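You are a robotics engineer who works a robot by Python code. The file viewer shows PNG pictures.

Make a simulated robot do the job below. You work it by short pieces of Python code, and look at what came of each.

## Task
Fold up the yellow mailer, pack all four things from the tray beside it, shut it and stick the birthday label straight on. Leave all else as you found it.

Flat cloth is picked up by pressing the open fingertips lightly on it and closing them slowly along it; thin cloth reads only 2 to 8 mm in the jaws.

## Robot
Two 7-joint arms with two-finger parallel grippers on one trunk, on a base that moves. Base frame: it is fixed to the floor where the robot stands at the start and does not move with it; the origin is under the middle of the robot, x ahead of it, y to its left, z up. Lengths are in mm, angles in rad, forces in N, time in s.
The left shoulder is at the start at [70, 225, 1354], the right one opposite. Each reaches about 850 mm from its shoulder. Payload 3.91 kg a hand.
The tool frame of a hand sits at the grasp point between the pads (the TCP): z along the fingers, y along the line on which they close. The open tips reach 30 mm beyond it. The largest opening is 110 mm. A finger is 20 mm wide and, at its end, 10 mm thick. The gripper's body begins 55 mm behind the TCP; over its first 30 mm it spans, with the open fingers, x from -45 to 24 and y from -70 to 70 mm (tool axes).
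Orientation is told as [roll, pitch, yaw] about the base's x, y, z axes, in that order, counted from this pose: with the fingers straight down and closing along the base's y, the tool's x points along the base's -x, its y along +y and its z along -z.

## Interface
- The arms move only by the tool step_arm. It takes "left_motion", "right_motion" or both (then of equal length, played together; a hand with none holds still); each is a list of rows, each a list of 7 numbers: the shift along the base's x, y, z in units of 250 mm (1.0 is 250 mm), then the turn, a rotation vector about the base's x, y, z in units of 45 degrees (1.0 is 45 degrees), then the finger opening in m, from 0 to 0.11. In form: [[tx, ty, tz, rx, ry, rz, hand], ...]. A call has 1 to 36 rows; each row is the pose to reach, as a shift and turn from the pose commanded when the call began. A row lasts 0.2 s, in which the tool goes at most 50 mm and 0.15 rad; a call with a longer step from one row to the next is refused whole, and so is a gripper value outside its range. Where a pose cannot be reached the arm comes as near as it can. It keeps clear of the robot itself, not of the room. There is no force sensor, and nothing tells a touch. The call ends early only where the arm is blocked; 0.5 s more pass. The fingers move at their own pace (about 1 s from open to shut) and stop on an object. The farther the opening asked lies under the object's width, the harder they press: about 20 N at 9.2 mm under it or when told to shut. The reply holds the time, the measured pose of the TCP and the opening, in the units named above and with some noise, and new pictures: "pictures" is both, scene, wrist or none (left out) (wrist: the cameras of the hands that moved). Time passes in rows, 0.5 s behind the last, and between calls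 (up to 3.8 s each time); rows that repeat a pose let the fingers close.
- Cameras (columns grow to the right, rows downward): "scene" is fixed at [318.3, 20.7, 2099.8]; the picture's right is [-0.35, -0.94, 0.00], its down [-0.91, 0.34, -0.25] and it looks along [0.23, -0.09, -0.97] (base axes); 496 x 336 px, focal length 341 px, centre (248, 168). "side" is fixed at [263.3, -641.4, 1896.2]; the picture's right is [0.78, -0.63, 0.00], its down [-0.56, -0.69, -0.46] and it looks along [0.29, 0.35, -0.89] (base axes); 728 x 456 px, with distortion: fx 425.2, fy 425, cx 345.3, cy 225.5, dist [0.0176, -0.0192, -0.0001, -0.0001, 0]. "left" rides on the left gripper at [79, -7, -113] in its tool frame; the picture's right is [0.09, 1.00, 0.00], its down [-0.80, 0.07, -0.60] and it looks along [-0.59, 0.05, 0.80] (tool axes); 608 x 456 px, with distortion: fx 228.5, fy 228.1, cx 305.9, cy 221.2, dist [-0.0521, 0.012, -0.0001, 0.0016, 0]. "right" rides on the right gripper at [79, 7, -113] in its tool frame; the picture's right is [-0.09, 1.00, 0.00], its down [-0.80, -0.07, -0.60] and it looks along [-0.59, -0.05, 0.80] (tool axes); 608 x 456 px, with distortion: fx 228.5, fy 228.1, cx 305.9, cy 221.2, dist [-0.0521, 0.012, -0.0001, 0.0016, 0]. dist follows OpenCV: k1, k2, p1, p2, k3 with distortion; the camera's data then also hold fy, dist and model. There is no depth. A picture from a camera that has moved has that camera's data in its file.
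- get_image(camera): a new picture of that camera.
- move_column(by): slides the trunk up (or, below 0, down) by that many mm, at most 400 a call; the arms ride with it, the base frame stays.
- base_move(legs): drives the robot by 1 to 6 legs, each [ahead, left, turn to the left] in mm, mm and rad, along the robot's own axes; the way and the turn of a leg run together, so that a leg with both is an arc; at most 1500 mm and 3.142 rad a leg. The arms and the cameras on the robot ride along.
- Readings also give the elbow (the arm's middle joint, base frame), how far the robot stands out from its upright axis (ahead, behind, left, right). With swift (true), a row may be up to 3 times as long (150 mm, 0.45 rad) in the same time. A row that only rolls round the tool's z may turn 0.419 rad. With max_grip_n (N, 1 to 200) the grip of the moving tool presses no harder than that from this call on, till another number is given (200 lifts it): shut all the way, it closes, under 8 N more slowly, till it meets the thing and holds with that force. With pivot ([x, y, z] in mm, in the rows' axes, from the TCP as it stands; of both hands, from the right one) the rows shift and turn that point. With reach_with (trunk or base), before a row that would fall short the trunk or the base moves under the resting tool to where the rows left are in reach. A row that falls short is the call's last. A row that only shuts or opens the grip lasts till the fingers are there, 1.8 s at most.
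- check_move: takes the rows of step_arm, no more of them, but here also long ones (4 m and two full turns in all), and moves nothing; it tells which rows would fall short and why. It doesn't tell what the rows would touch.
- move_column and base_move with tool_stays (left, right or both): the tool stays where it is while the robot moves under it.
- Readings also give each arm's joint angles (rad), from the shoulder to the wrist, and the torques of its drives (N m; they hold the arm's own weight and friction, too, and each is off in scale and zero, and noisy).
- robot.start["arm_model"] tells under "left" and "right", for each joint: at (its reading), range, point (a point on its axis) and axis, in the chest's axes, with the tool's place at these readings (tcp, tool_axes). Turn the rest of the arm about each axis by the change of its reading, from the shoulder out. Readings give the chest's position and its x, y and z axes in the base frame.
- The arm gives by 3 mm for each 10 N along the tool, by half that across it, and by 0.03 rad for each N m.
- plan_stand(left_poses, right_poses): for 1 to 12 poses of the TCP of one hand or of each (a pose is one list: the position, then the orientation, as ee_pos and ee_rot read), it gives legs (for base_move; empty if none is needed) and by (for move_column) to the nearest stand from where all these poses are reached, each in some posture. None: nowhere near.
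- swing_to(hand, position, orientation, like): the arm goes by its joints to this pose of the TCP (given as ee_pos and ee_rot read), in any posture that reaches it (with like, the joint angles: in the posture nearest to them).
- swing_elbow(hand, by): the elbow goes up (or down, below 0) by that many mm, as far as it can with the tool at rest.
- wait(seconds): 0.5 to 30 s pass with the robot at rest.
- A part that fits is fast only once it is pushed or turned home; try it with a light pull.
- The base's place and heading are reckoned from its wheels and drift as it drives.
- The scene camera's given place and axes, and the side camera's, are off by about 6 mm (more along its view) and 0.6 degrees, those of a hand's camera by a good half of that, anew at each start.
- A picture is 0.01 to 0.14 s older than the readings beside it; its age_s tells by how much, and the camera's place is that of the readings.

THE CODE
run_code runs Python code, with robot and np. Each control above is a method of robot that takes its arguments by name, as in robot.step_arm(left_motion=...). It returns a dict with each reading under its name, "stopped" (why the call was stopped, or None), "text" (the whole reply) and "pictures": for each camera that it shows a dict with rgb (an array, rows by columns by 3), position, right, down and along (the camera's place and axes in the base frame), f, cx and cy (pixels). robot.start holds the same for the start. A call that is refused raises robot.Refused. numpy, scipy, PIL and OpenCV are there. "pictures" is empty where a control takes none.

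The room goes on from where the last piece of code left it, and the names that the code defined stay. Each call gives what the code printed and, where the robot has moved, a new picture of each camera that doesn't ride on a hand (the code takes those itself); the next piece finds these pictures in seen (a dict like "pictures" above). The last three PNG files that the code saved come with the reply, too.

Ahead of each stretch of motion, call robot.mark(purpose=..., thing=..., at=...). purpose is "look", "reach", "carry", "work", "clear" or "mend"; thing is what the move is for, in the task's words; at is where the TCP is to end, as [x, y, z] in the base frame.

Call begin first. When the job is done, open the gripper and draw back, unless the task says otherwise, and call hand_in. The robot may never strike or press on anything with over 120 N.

Request:
begin()

```text
The code runs in /workdir/runs/start0.
t: 0.0
left_ee_pos: [442.1, -30.8, 985.1]
left_ee_rot: [0.002, 0.002, -0.001]
left_opening: 109.8
left_joint angles: [0.246, -0.141, -0.607, 1.637, 0.08, -1.918, 0.546]
left_joint torques: [15.18, -8.61, 0.43, 6.42, -0.02, -0.18, 0.04]
left_elbow: [158.9, 170.0, 1073.8]
right_ee_pos: [191.4, -588.4, 1107.7]
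right_ee_rot: [0.002, 0.001, 0.0]
right_opening: 110.0
right_joint angles: [0.813, 2.26, -1.232, 1.955, -1.131, 0.312, 1.417]
right_joint torques: [-0.04, 9.92, 6.54, -1.53, 0.04, -0.04, 0.14]
right_elbow: [-55.9, -467.7, 1479.6]
trunk travel left (down, up): [-849.0, 91.0]
robot x, y, heading: [1.5, 0.4, -0.001]
stands out: [494.0, 265.0, 284.0, 660.0]
chest position: [2.9, -4.2, 1354.2]
chest axes: [[1.0, 0.0, -0.0021], [0.0, 1.0, 0.0026], [0.0021, -0.0026, 1.0]]
at 0 s; pictures: scene, side
```

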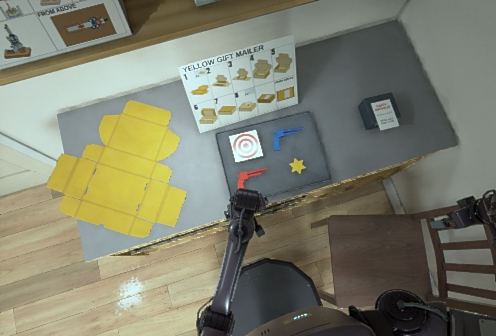

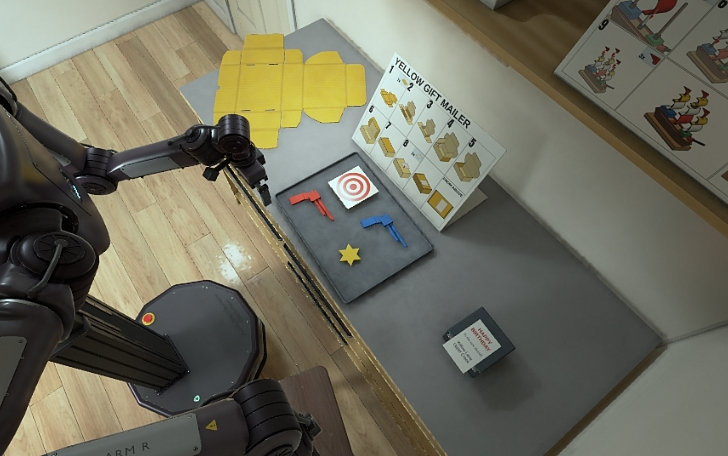

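```python
import numpy as np, cv2
from PIL import Image
print(robot.start.keys())
for k,v in robot.start.items():
    if k not in('pictures','text'): print(k,v)
P={}
for c in ['scene','side','left','right']:
    r=robot.get_image(camera=c)
    p=r['pictures'][c]; P[c]=p
    print(c,{k:v for k,v in p.items() if k!='rgb'},p['rgb'].shape)
def save(img,name,s=1):
    if s!=1: img=cv2.resize(img,None,fx=s,fy=s,interpolation=cv2.INTER_CUBIC)
    Image.fromarray(img).save(name)
save(P['scene']['rgb'],'a.png',3);save(P['side']['rgb'],'b.png',2);save(np.hstack([P['left']['rgb'],P['right']['rgb']]),'c.png',1.5)
```

```text
dict_keys(['stopped', 'text', 't', 'left_ee_pos', 'left_ee_rot', 'left_opening', 'left_joint angles', 'left_joint torques', 'left_elbow', 'right_ee_pos', 'right_ee_rot', 'right_opening', 'right_joint angles', 'right_joint torques', 'right_elbow', 'trunk travel left (down, up)', 'robot x, y, heading', 'stands out', 'chest position', 'chest axes', 'pictures', 'arm_model'])
stopped None
t 0.0
left_ee_pos [442.1, -30.8, 985.1]
left_ee_rot [0.002, 0.002, -0.001]
left_opening 109.8
left_joint angles [0.246, -0.141, -0.607, 1.637, 0.08, -1.918, 0.546]
left_joint torques [15.18, -8.61, 0.43, 6.42, -0.02, -0.18, 0.04]
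left_elbow [158.9, 170.0, 1073.8]
right_ee_pos [191.4, -588.4, 1107.7]
right_ee_rot [0.002, 0.001, 0.0]
right_opening 110.0
right_joint angles [0.813, 2.26, -1.232, 1.955, -1.131, 0.312, 1.417]
right_joint torques [-0.04, 9.92, 6.54, -1.53, 0.04, -0.04, 0.14]
right_elbow [-55.9, -467.7, 1479.6]
trunk travel left (down, up) [-849.0, 91.0]
robot x, y, heading [1.5, 0.4, -0.001]
stands out [494.0, 265.0, 284.0, 660.0]
chest position [2.9, -4.2, 1354.2]
chest axes [[1.0, 0.0, -0.0021], [0.0, 1.0, 0.0026], [0.0021, -0.0026, 1.0]]
arm_model {'left': {'at': [0.24679, -0.14224, -0.60772, 1.63677, 0.08011, -1.91881, 0.54629], 'range': [[-1.15192, 2.96706], [-0.40143, 2.56563], [-2.56563, 2.56563], [0.03491, 2.51327], [-1.46608, 1.46608], [-2.00713, 2.00713], [-3.00197, 3.00197]], 'point': [[67.2, 158.5, -0.1], [67.2, 228.5, -0.3], [89.2, 215.5, -86.6], [155.9, 174.0, -282.3], [377.8, 12.5, -202.9], [437.9, -24.0, -176.9], [438.1, -24.2, -231.9]], 'axis': [[0.0, -1.0, 0.0026], [0.9692, 0.0006, 0.2463], [-0.2438, 0.1442, 0.959], [-0.5821, -0.8127, -0.0258], [-0.2944, 0.1811, 0.9384], [-0.5195, -0.8545, 0.0019], [-0.0032, 0.0042, 1.0]], 'slides': [False, False, False, False, False, False, False], 'tcp': [438.5, -24.8, -366.9], 'tool_axes': [[-1.0, -0.0001, -0.0032], [0.0, 1.0, -0.0042], [0.0032, -0.0042, -1.0]]}, 'right': {'at': [0.81332, 2.2602, -1.23273, 1.95442, -1.13097, 0.31189, 1.41791], 'range': [[-1.15192, 2.96706], [-0.40143, 2.56563], [-2.56563, 2.56563], [0.03491, 2.51327], [-1.46608, 1.46608], [-2.00713, 2.00713], [-3.00197, 3.00197]], 'point': [[67.2, -151.5, 0.7], [67.2, -221.5, 0.9], [25.5, -290.8, 40.3], [-56.6, -464.6, 127.2], [190.1, -560.0, 19.0], [186.8, -583.1, -52.3], [186.9, -583.3, -107.3]], 'axis': [[0.0, -1.0, 0.0026], [-0.6856, -0.0019, -0.728], [-0.463, -0.7705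, 0.4381], [0.4605, 0.2132, 0.8617], [-0.146, -0.9393, 0.3104], [0.9883, -0.1524, 0.0036], [0.003, -0.0042, -1.0]], 'slides': [False, False, False, False, False, False, False], 'tcp': [187.3, -583.9, -242.3], 'tool_axes': [[-1.0, 0.0001, -0.003], [0.0001, 1.0, -0.0042], [0.003, -0.0042, -1.0]]}}
scene {'position': array([ 318.3,   20.7, 2099.8]), 'right': array([-0.3523, -0.9359,  0.    ]), 'down': array([-0.9068,  0.3414, -0.2472]), 'along': array([ 0.2314, -0.0871, -0.969 ]), 'f': 341.3, 'cx': 248.0, 'cy': 168.0, 'age_s': 0.108} (336, 496, 3)
side {'position': array([ 263.3, -641.4, 1896.2]), 'right': array([ 0.7756, -0.6313,  0.    ]), 'down': array([-0.5618, -0.6902, -0.4561]), 'along': array([ 0.2879,  0.3538, -0.8899]), 'f': 425.2, 'cx': 345.3, 'cy': 225.5, 'fy': 425.0, 'dist': array([ 0.0176, -0.0192, -0.0001, -0.0001,  0.    ]), 'model': 'radial', 'age_s': 0.112} (456, 728, 3)
left {'position': array([ 363.1,  -38.1, 1097.9]), 'right': array([-0.0881,  0.9961,  0.0012]), 'down': array([0.8024, 0.0703, 0.5925]), 'along': array([ 0.5901,  0.0532, -0.8055]), 'f': 228.5, 'cx': 305.9, 'cy': 221.2, 'fy': 228.1, 'dist': array([-0.0521,  0.012 , -0.0001,  0.0016,  0.    ]), 'model': 'radial', 'age_s': 0.031} (456, 608, 3)
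right {'position': array([ 112.8, -583.7, 1221. ]), 'right': array([0.088 , 0.9961, 0.0011]), 'down': array([ 0.8021, -0.0715,  0.5928]), 'along': array([ 0.5906, -0.0513, -0.8054]), 'f': 228.5, 'cx': 305.9, 'cy': 221.2, 'fy': 228.1, 'dist': array([-0.0521,  0.012 , -0.0001,  0.0016,  0.    ]), 'model': 'radial', 'age_s': 0.027} (456, 608, 3)
at 0 s; pictures: a.png, b.png, c.png
```

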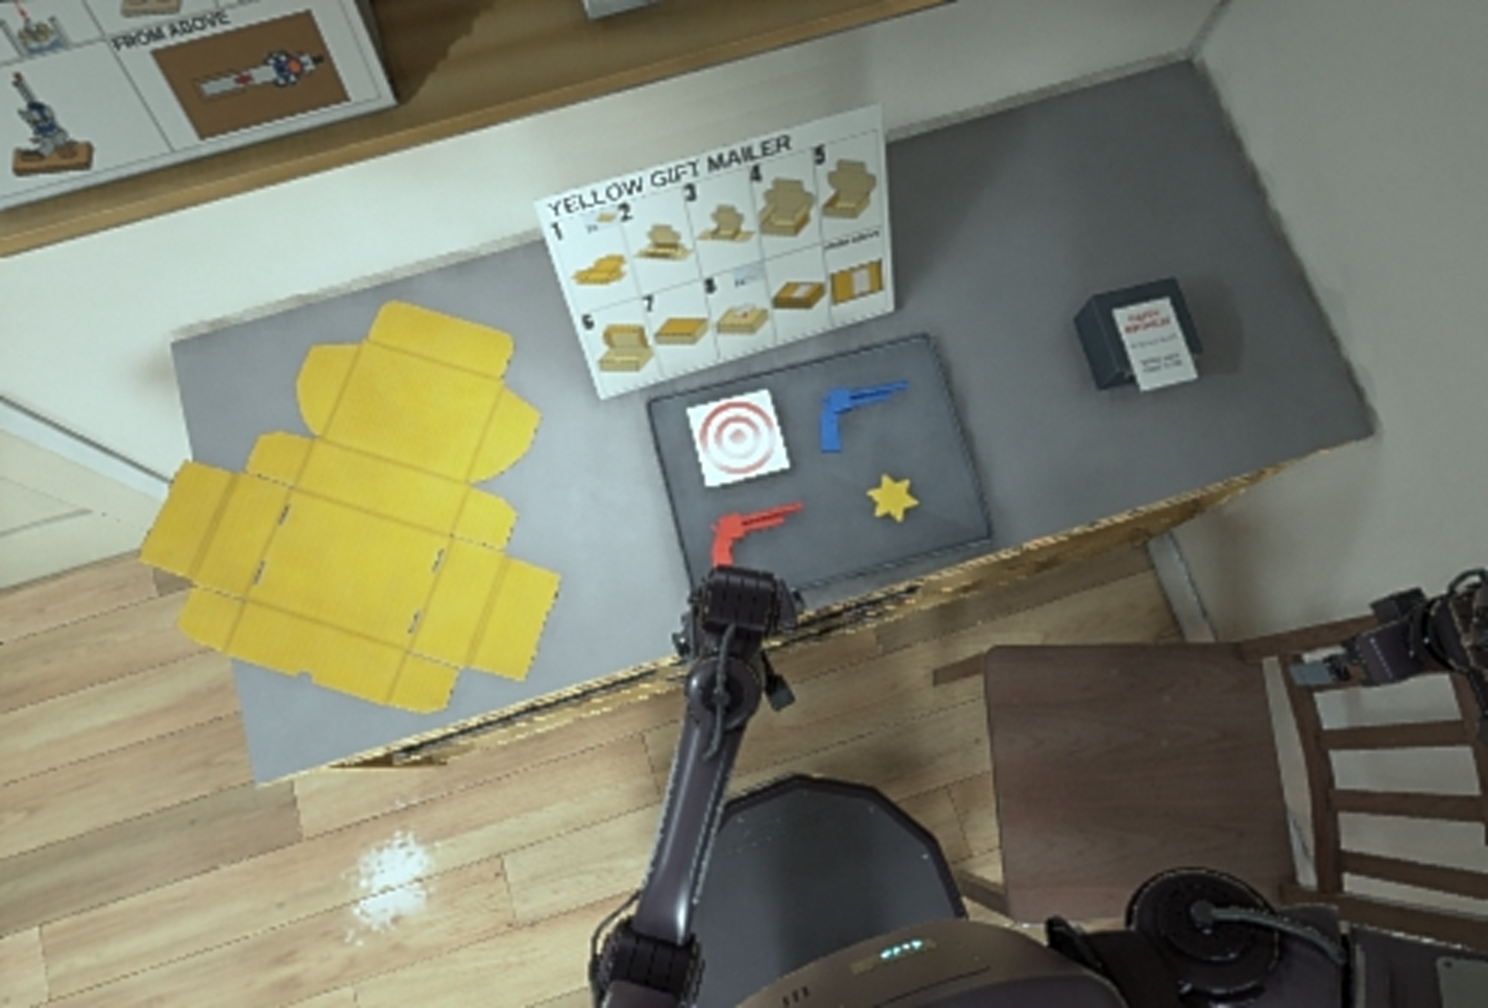

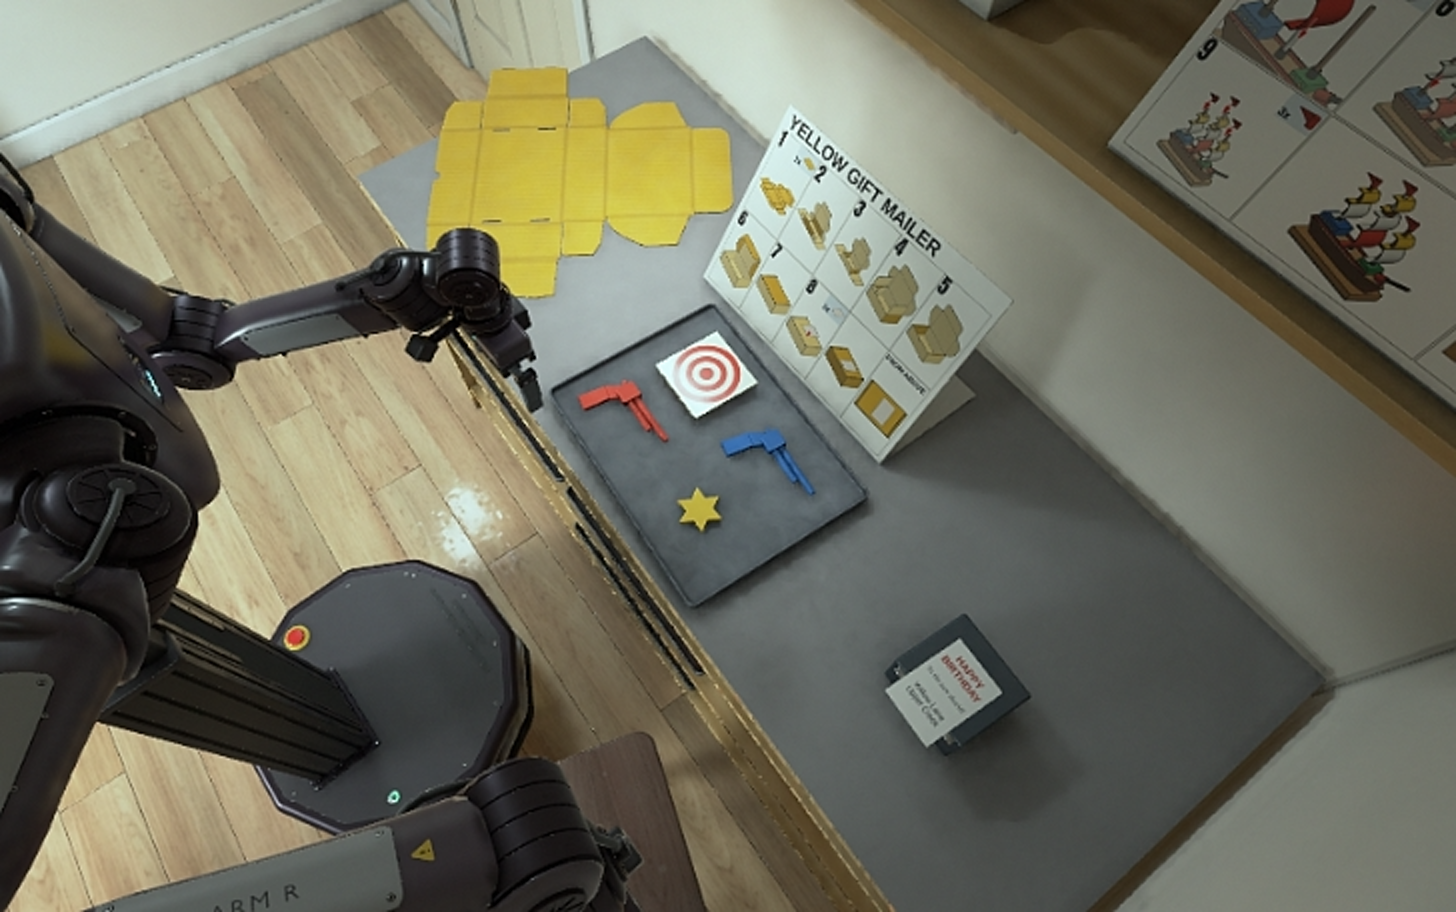

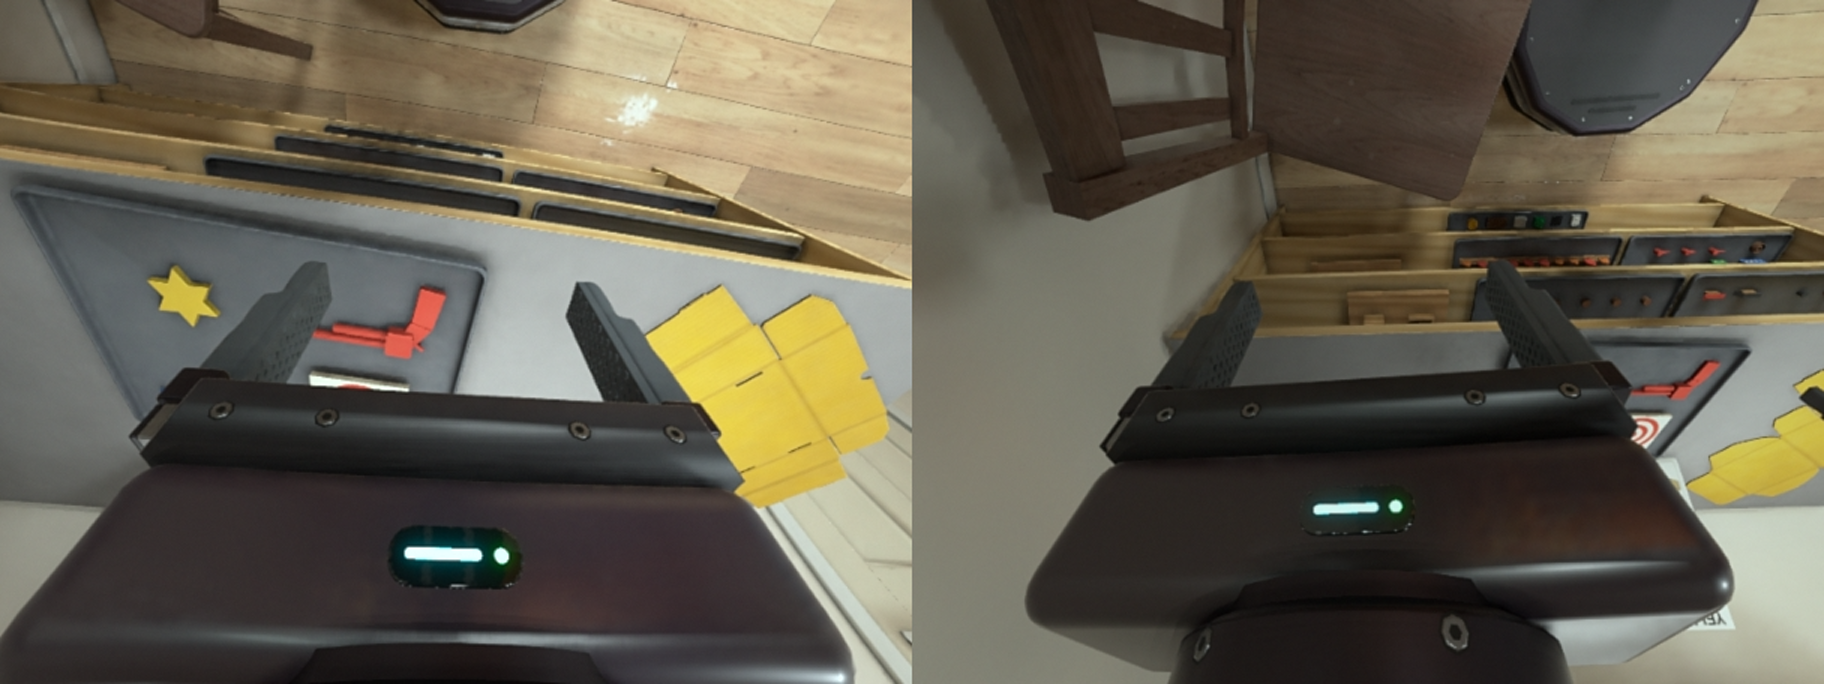

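```python
def avg(c,n=8):
    ims=[]
    for i in range(n):
        p=robot.get_image(camera=c)['pictures'][c]; ims.append(p['rgb'].astype(np.float32))
    q=dict(p); q['rgb']=np.clip(np.mean(ims,0),0,255).astype(np.uint8); q['f32']=np.mean(ims,0)
    return q
S0=avg('scene',12); D0=avg('side',12); L0=avg('left',6); R0=avg('right',6)
def crop(p,x0,y0,x1,y1,s,name=None):
    im=p['rgb'] if isinstance(p,dict) else p
    c=cv2.resize(im[y0:y1,x0:x1],None,fx=s,fy=s,interpolation=cv2.INTER_LANCZOS4)
    if name: Image.fromarray(c).save(name)
    return c
crop(S0,170,28,310,140,10,'a.png');crop(D0,345,45,515,240,7,'b.png');crop(S0,40,90,200,245,8,'c.png')
```

```text
at 0 s; pictures: a.png, b.png, c.png
```

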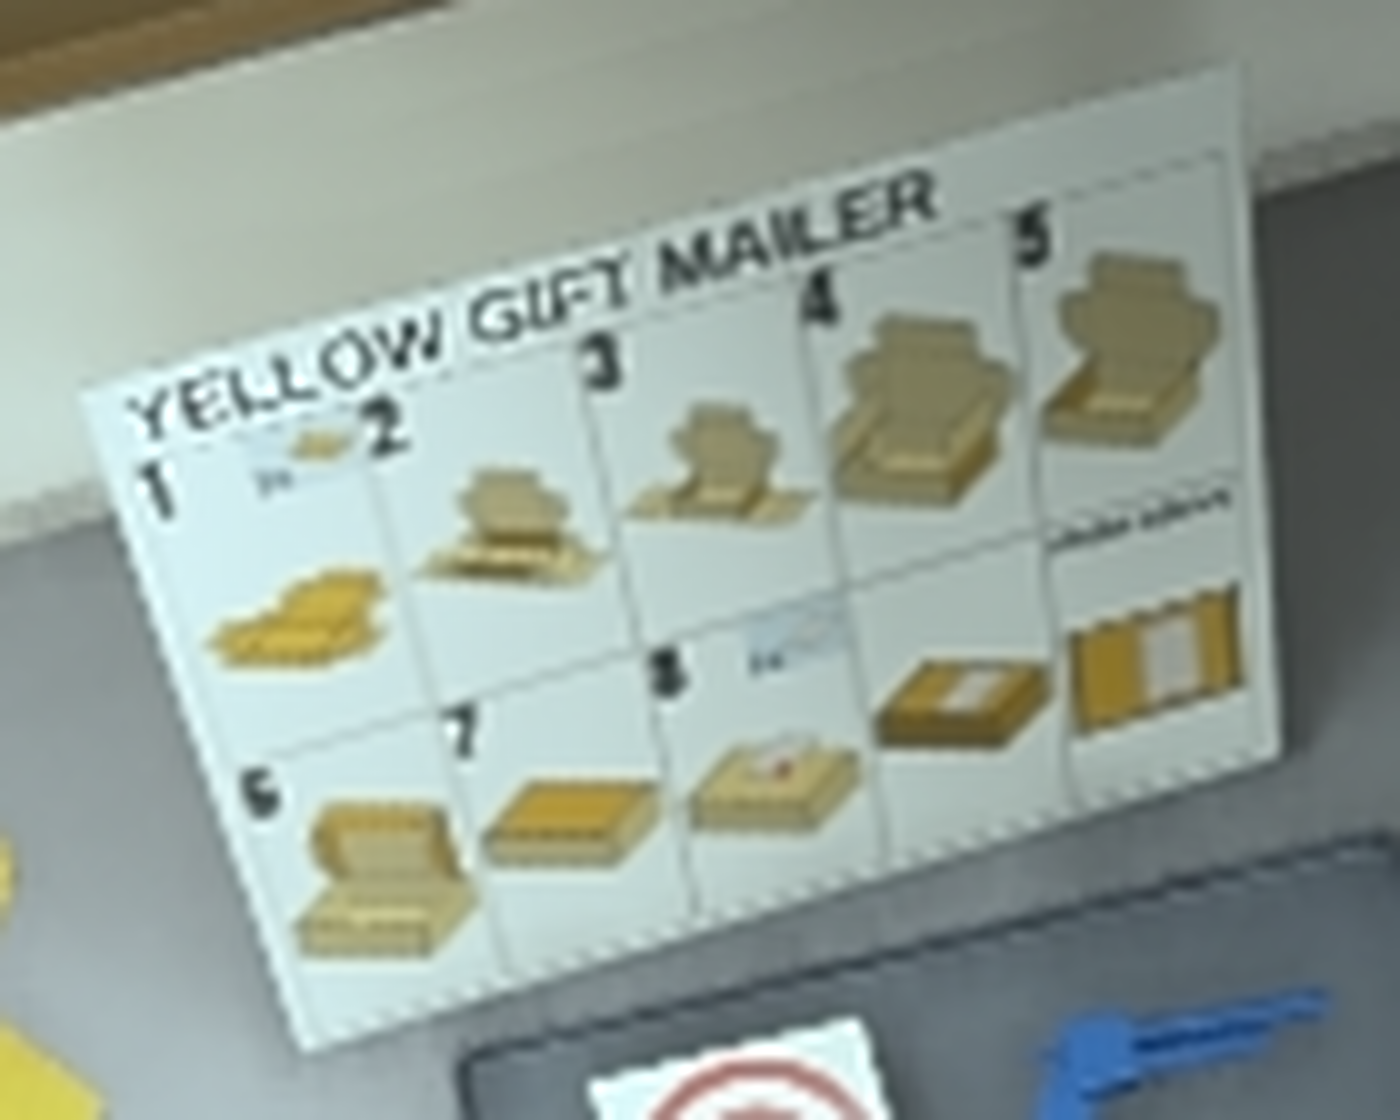

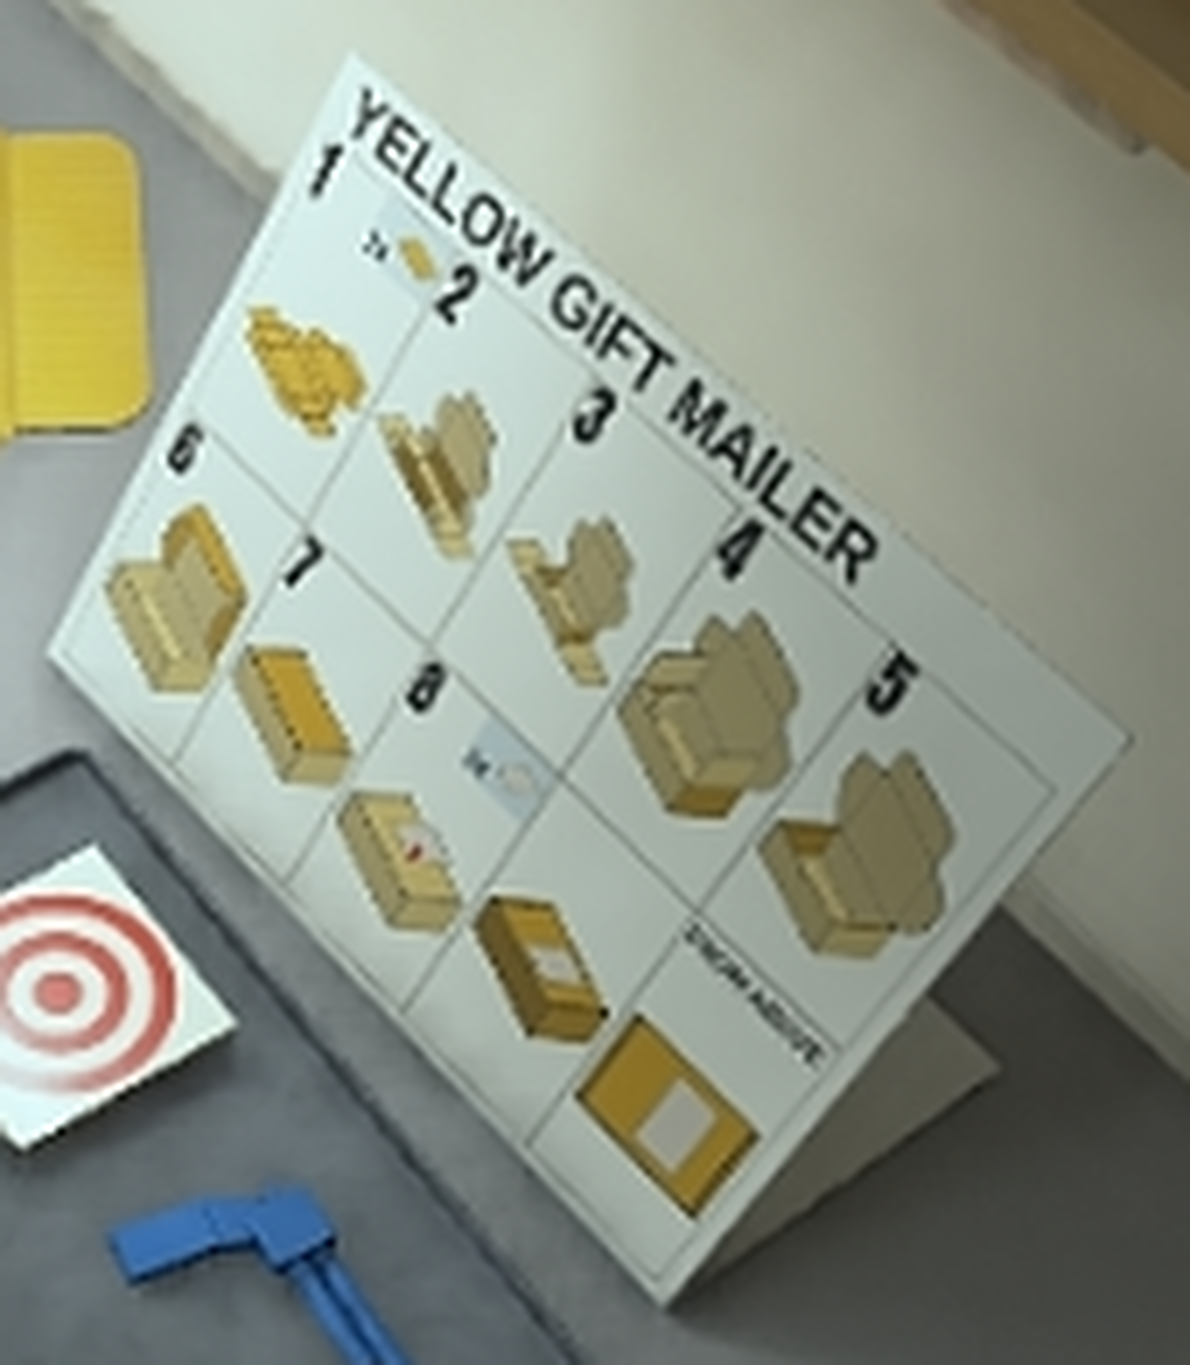

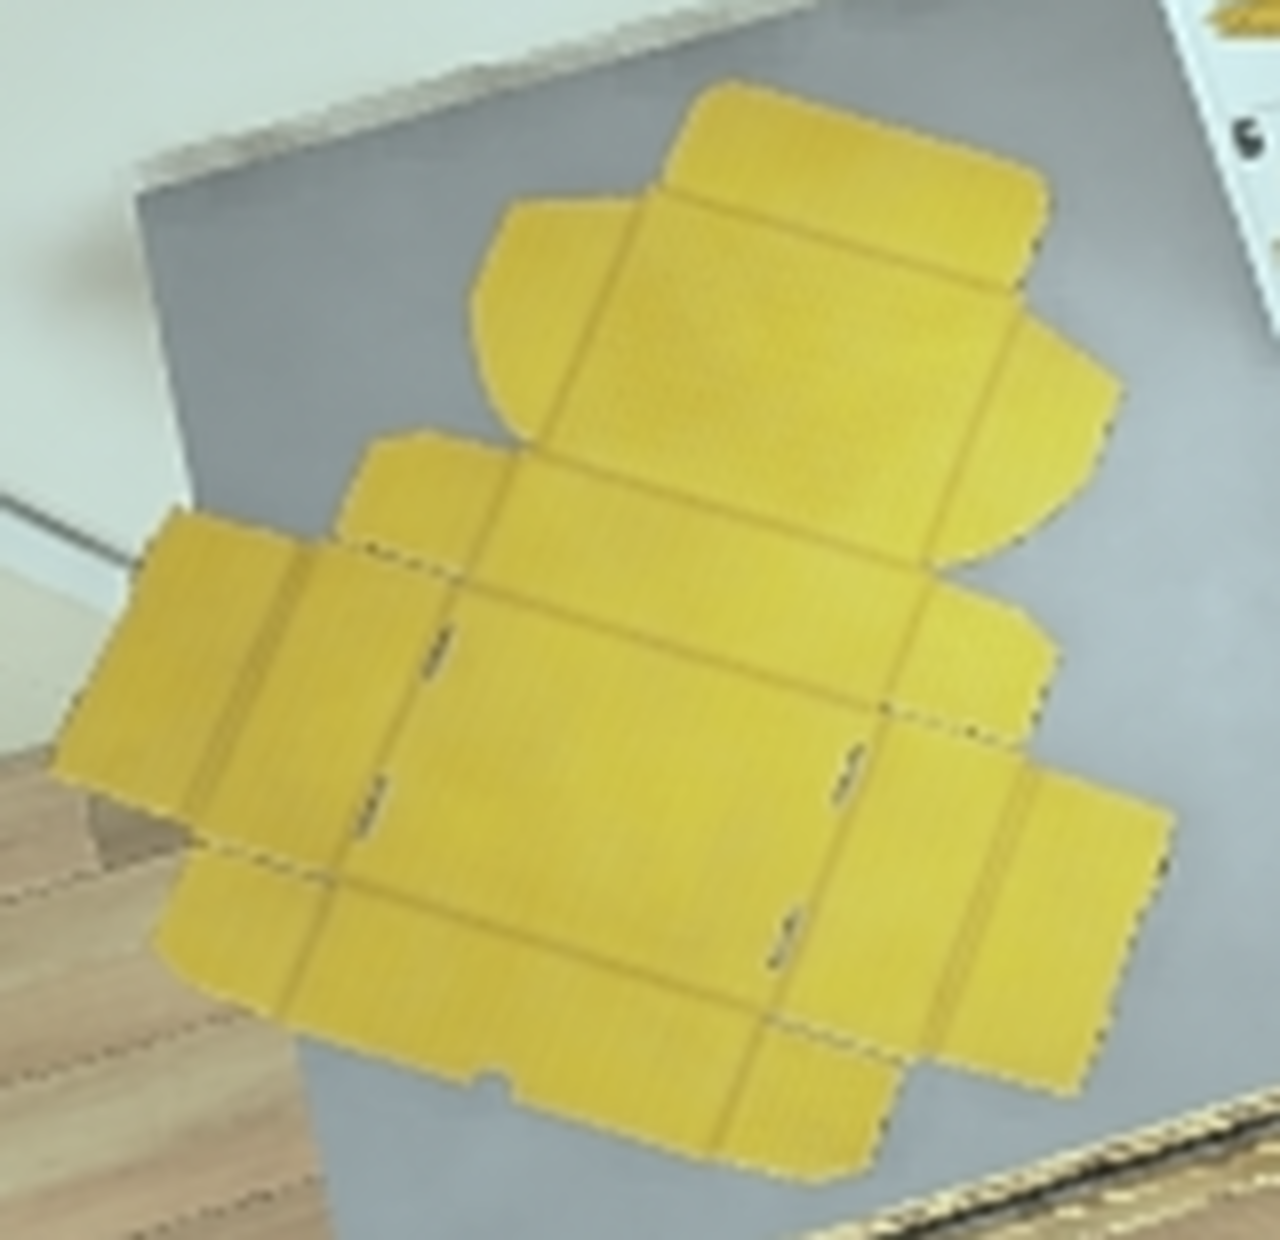

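```python
def Kd(p):
    K=np.array([[p['f'],0,p['cx']],[0,p.get('fy',p['f']),p['cy']],[0,0,1.]]); d=np.array(p.get('dist',np.zeros(5)),float)
    return K,d
def Rm(p):
    R=np.array([p['right'],p['down'],p['along']],float); u,s,vt=np.linalg.svd(R); return u@vt
def ray(p,uv):
    K,d=Kd(p); n=cv2.undistortPointsIter(np.array(uv,float).reshape(-1,1,2),K,d,None,None,(3,100,1e-9)).reshape(-1,2)
    v=np.c_[n,np.ones(len(n))]@Rm(p); v/=np.linalg.norm(v,axis=1)[:,None]
    return v if np.ndim(uv)>1 else v[0]
def proj(p,X):
    K,d=Kd(p); X=np.array(X,float); Y=(X.reshape(-1,3)-p['position'])@Rm(p).T
    uv=cv2.projectPoints(Y,np.zeros(3),np.zeros(3),K,d)[0].reshape(-1,2)
    return uv if X.ndim>1 else uv[0]
def onz(p,uv,z):
    v=ray(p,uv); t=(z-p['position'][2])/v[...,2]
    return p['position']+v*np.array(t)[...,None]
def tri(obs):
    A=np.zeros((3,3));b=np.zeros(3)
    for p,uv in obs:
        v=ray(p,uv);M=np.eye(3)-np.outer(v,v);A+=M;b+=M@p['position']
    X=np.linalg.solve(A,b)
    return X,[np.round(proj(p,X)-uv,1) for p,uv in obs]
np.set_printoptions(precision=1,suppress=True,linewidth=160)
def cc(x0,y0,s,u,v): return np.array([x0+(u+.5)/s-.5,y0+(v+.5)/s-.5])
crop(D0,170,10,385,160,7,'a.png');crop(L0,400,160,608,350,6,'b.png');crop(L0,0,110,340,280,4,'c.png')
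```

```text
at 0 s; pictures: a.png, b.png, c.png
```

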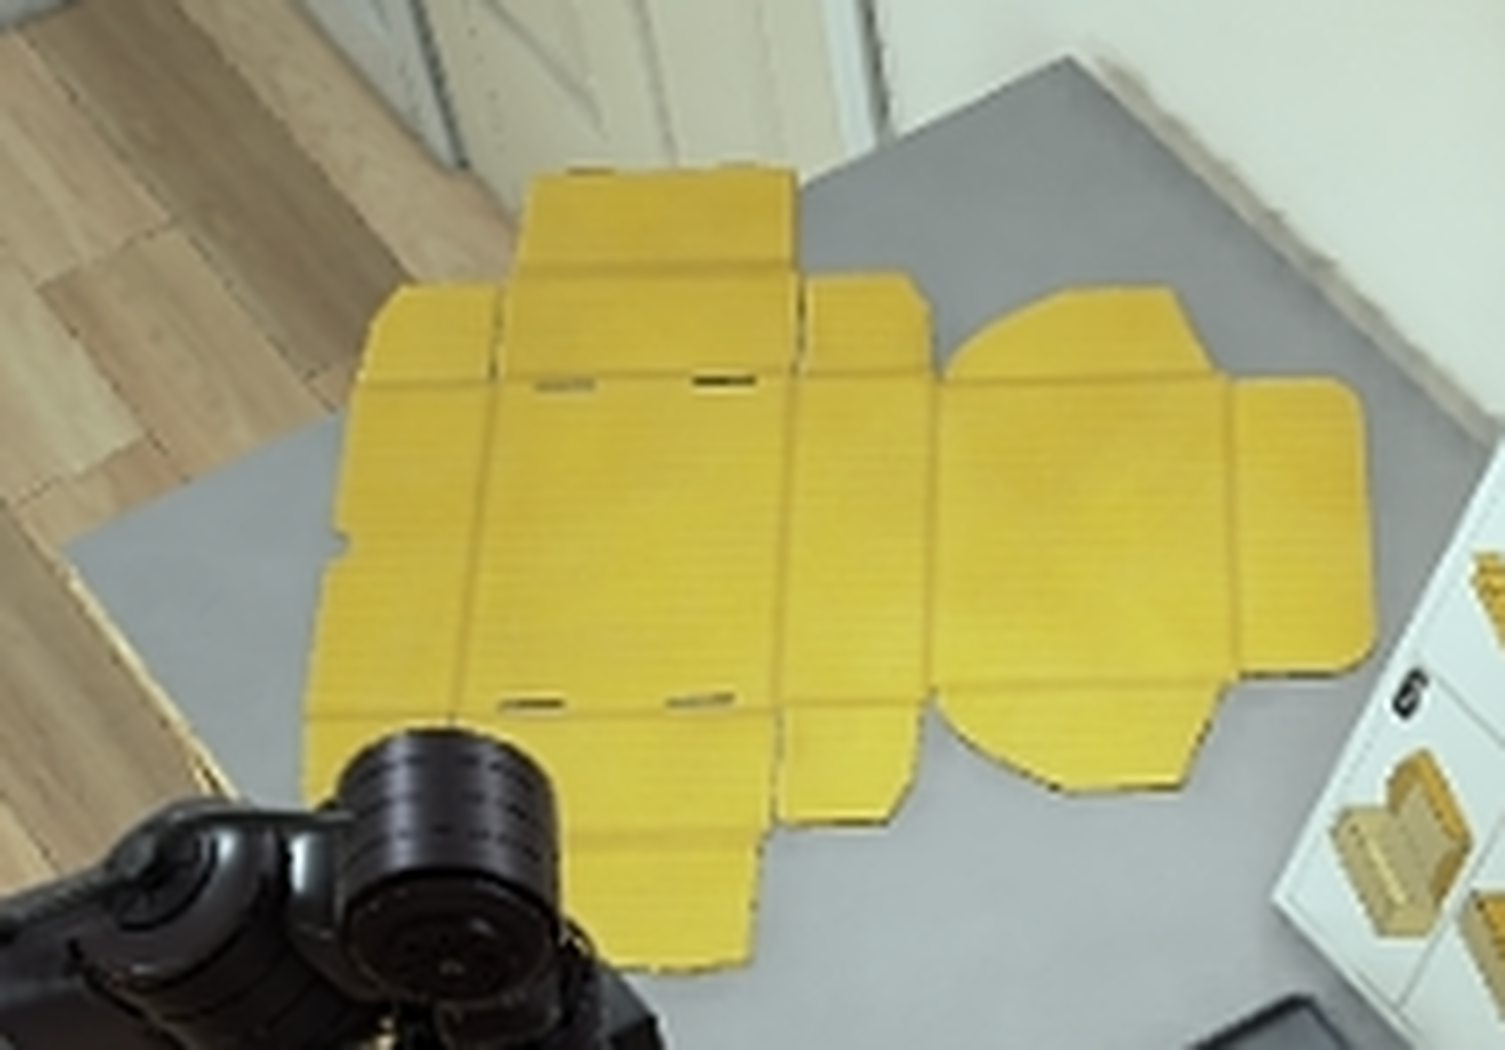

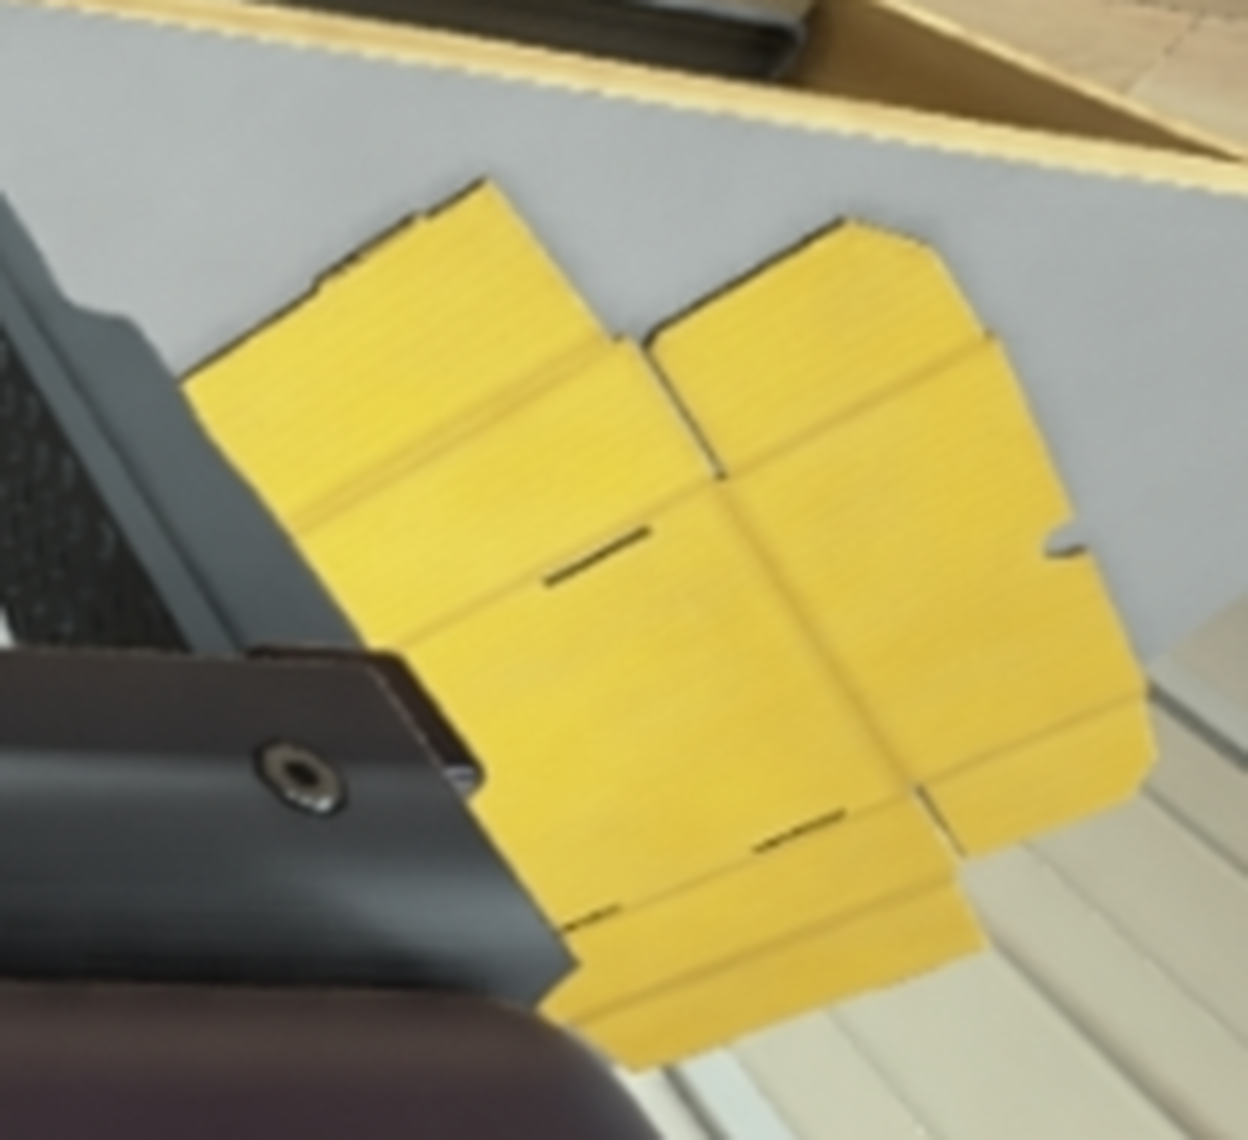

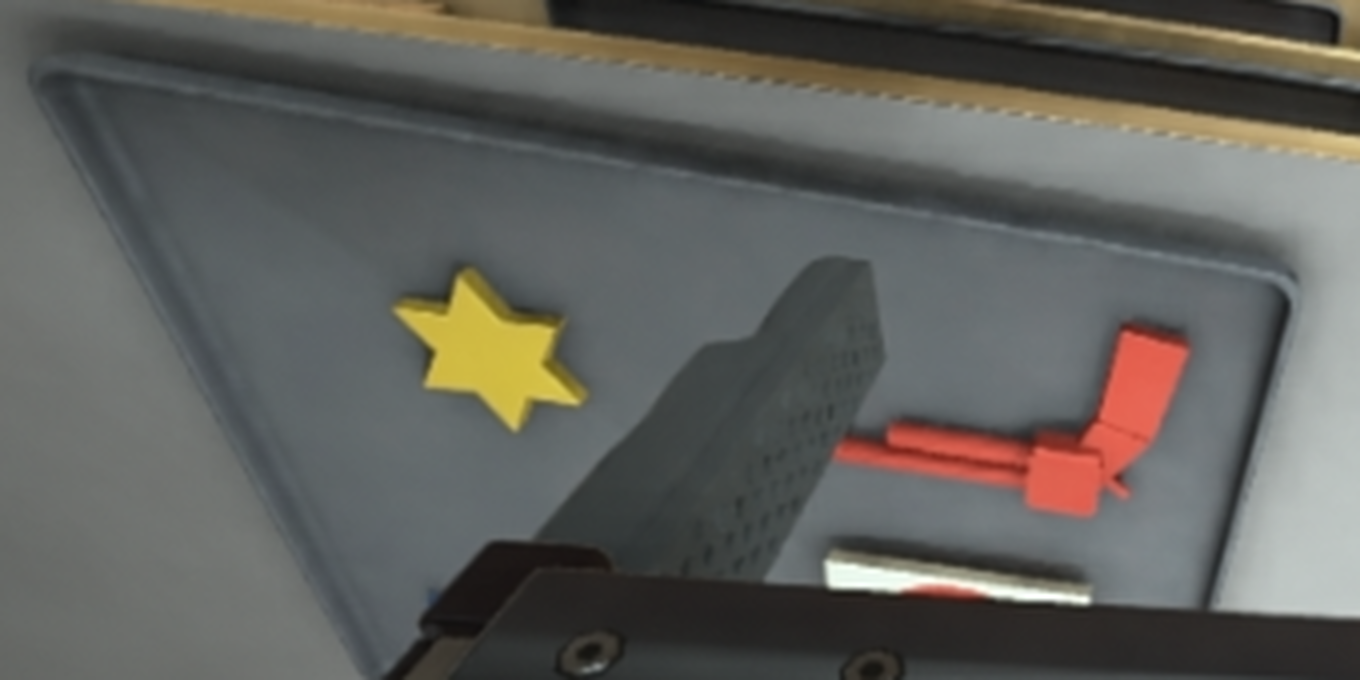

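```python
s=lambda u,v:cc(40,90,8,u,v); d=lambda u,v:cc(170,10,7,u,v); l=lambda u,v:cc(400,160,6,u,v)
pts={
'Lwall_front_tip':(s(50,770),d(533,175),l(988,945)),
'Lwall_back_tip':(s(178,508),d(797,168),l(640,1075)),
'base_FL':(s(338,882),d(492,382),l(917,783)),
'base_BL':(s(462,582),d(796,372),None),
'base_FR':(s(768,1018),d(453,712),l(722,480)),
'base_BR':(s(884,708),d(779,703),None),
'Rwall_front_tip':(s(1080,1098),None,l(487,180)),
'Rwall_back_tip':(s(1175,815),d(750,962),l(180,380)),
'notch':(s(492,1072),d(348,544),l(1045,549)),
'front_L':(s(283,1022),d(353,388),l(1147,690)),
'front_R':(s(712,1160),d(305,720),l(997,335)),
'tabBL':(s(135,195),d(1070,57),None),
'lid_L':(s(650,187),d(1228,378),None),
'lid_R':(s(1022,297),d(1236,678),None),
}
for k,(a,b,c) in pts.items():
    o=[(p,u) for p,u in zip((S0,D0,L0),(a,b,c)) if u is not None]
    print(k,*tri(o), '| sd',tri(o[:2])[0])
```

```text
Lwall_front_tip [838.8 667.5 792.5] [array([-0.1,  0.7]), array([-1. , -0.6]), array([-3.3,  0.4])] | sd [843.5 669.6 786.5]
Lwall_back_tip [949.5 578.1 795.2] [array([-0.3,  0. ]), array([-1.1, -0.2]), array([-2.1,  0. ])] | sd [952.8 578.6 791.2]
base_FL [736.  549.8 792.1] [array([-0.2,  0.6]), array([-1.3, -0.3]), array([-3.7,  0.9])] | sd [740.  550.3 787.6]
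base_BL [865.5 456.  788.8] [array([-0. , -0.2]), array([-0.2,  0.1])] | sd [865.5 456.  788.8]
base_FR [600.5 374.2 790.8] [array([-0.3,  0.5]), array([-1.3, -0. ]), array([-3.9,  1.8])] | sd [603.5 373.1 788.9]
base_BR [729.  277.6 790. ] [array([-0. , -0.1]), array([-0.1,  0.1])] | sd [729.  277.6 790. ]
Rwall_front_tip [509.2 246.8 789.1] [array([-0.1,  1.3]), array([-2.5,  2.6])] | sd [509.2 246.8 789.1]
Rwall_back_tip [618.3 180.8 770.9] [array([-3.4,  4.8]), array([-5.8,  1.1]), array([-19.8,  12.3])] | sd [629.  160.5 787.5]
notch [620.4 503.3 789.9] [array([0.1, 0.9]), array([-1.3, -0.6]), array([-5. ,  1.5])] | sd [625.2 505.5 782.5]
front_L [677.5 588.7 794.9] [array([0. , 0.9]), array([-1.3, -0.5]), array([-4.6,  1.2])] | sd [682.2 590.7 788.7]
front_R [542.6 415.8 792.4] [array([0.2, 1.1]), array([-1.6, -0.6]), array([-6.3,  2.8])] | sd [547.8 417.6 784.8]
tabBL [1129.1  564.2  784.3] [array([-0. , -0.1]), array([-0.1,  0.1])] | sd [1129.1  564.2  784.3]
lid_L [1037.7  312.4  787.7] [array([-0. , -0.1]), array([-0.1,  0.1])] | sd [1037.7  312.4  787.7]
lid_R [910.7 150.1 790.3] [array([-0. , -0.1]), array([-0.1,  0.1])] | sd [910.7 150.1 790.3]
at 0 s; pictures: none, as the robot has not moved
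```

```python
def ortho(p,c,yaw,z,xr,yr,s=2,grid=50,name=None):
    # picture: up = +x (frame), left=+y
    xs=np.arange(xr[1],xr[0],-1/s); ys=np.arange(yr[1],yr[0],-1/s)
    X,Y=np.meshgrid(xs,ys,indexing='ij'); cs,sn=np.cos(yaw),np.sin(yaw)
    W=np.stack([c[0]+cs*X-sn*Y,c[1]+sn*X+cs*Y,np.full_like(X,z)],-1).reshape(-1,3)
    Yc=(W-p['position'])@Rm(p).T; K,dd=Kd(p)
    x=Yc[:,0]/Yc[:,2];y=Yc[:,1]/Yc[:,2];r2=x*x+y*y
    k=1+dd[0]*r2+dd[1]*r2*r2+dd[4]*r2**3
    xd=x*k+2*dd[2]*x*y+dd[3]*(r2+2*x*x); yd=y*k+dd[2]*(r2+2*y*y)+2*dd[3]*x*y
    u=K[0,0]*xd+K[0,2];v=K[1,1]*yd+K[1,2]; u[(Yc[:,2]<1)|(r2>4)]=-10
    im=cv2.remap(p['rgb'],u.reshape(X.shape).astype(np.float32),v.reshape(X.shape).astype(np.float32),cv2.INTER_CUBIC)
    if grid:
        ov=im.copy()
        for g in np.arange(np.ceil(xr[0]/grid)*grid,xr[1],grid):
            r=int(round((xr[1]-g)*s)); cv2.line(ov,(0,r),(im.shape[1],r),(0,0,255),1); cv2.putText(im,str(int(g)),(2,r-2),0,.45,(255,0,0),1);cv2.putText(ov,str(int(g)),(2,r-2),0,.45,(255,0,0),1)
        for g in np.arange(np.ceil(yr[0]/grid)*grid,yr[1],grid):
            r=int(round((yr[1]-g)*s)); cv2.line(ov,(r,0),(r,im.shape[0]),(0,0,255),1); cv2.putText(im,str(int(g)),(r+2,12),0,.45,(255,0,0),1);cv2.putText(ov,str(int(g)),(r+2,12),0,.45,(255,0,0),1)
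        im=cv2.addWeighted(im,.72,ov,.28,0)
    if name: Image.fromarray(im).save(name)
    return im
C0=np.array([734.5,414.2]); Y0=np.radians(-37.3)
ortho(S0,C0,Y0,789,(-200,420),(-300,300),2,name='a.png');ortho(D0,C0,Y0,789,(-200,420),(-300,300),2,name='b.png')
ortho(S0,(0,0),0,787,(-200,1300),(-1100,1100),0.7,100,name='c.png');
```

```text
at 0 s; pictures: a.png, b.png, c.png
```

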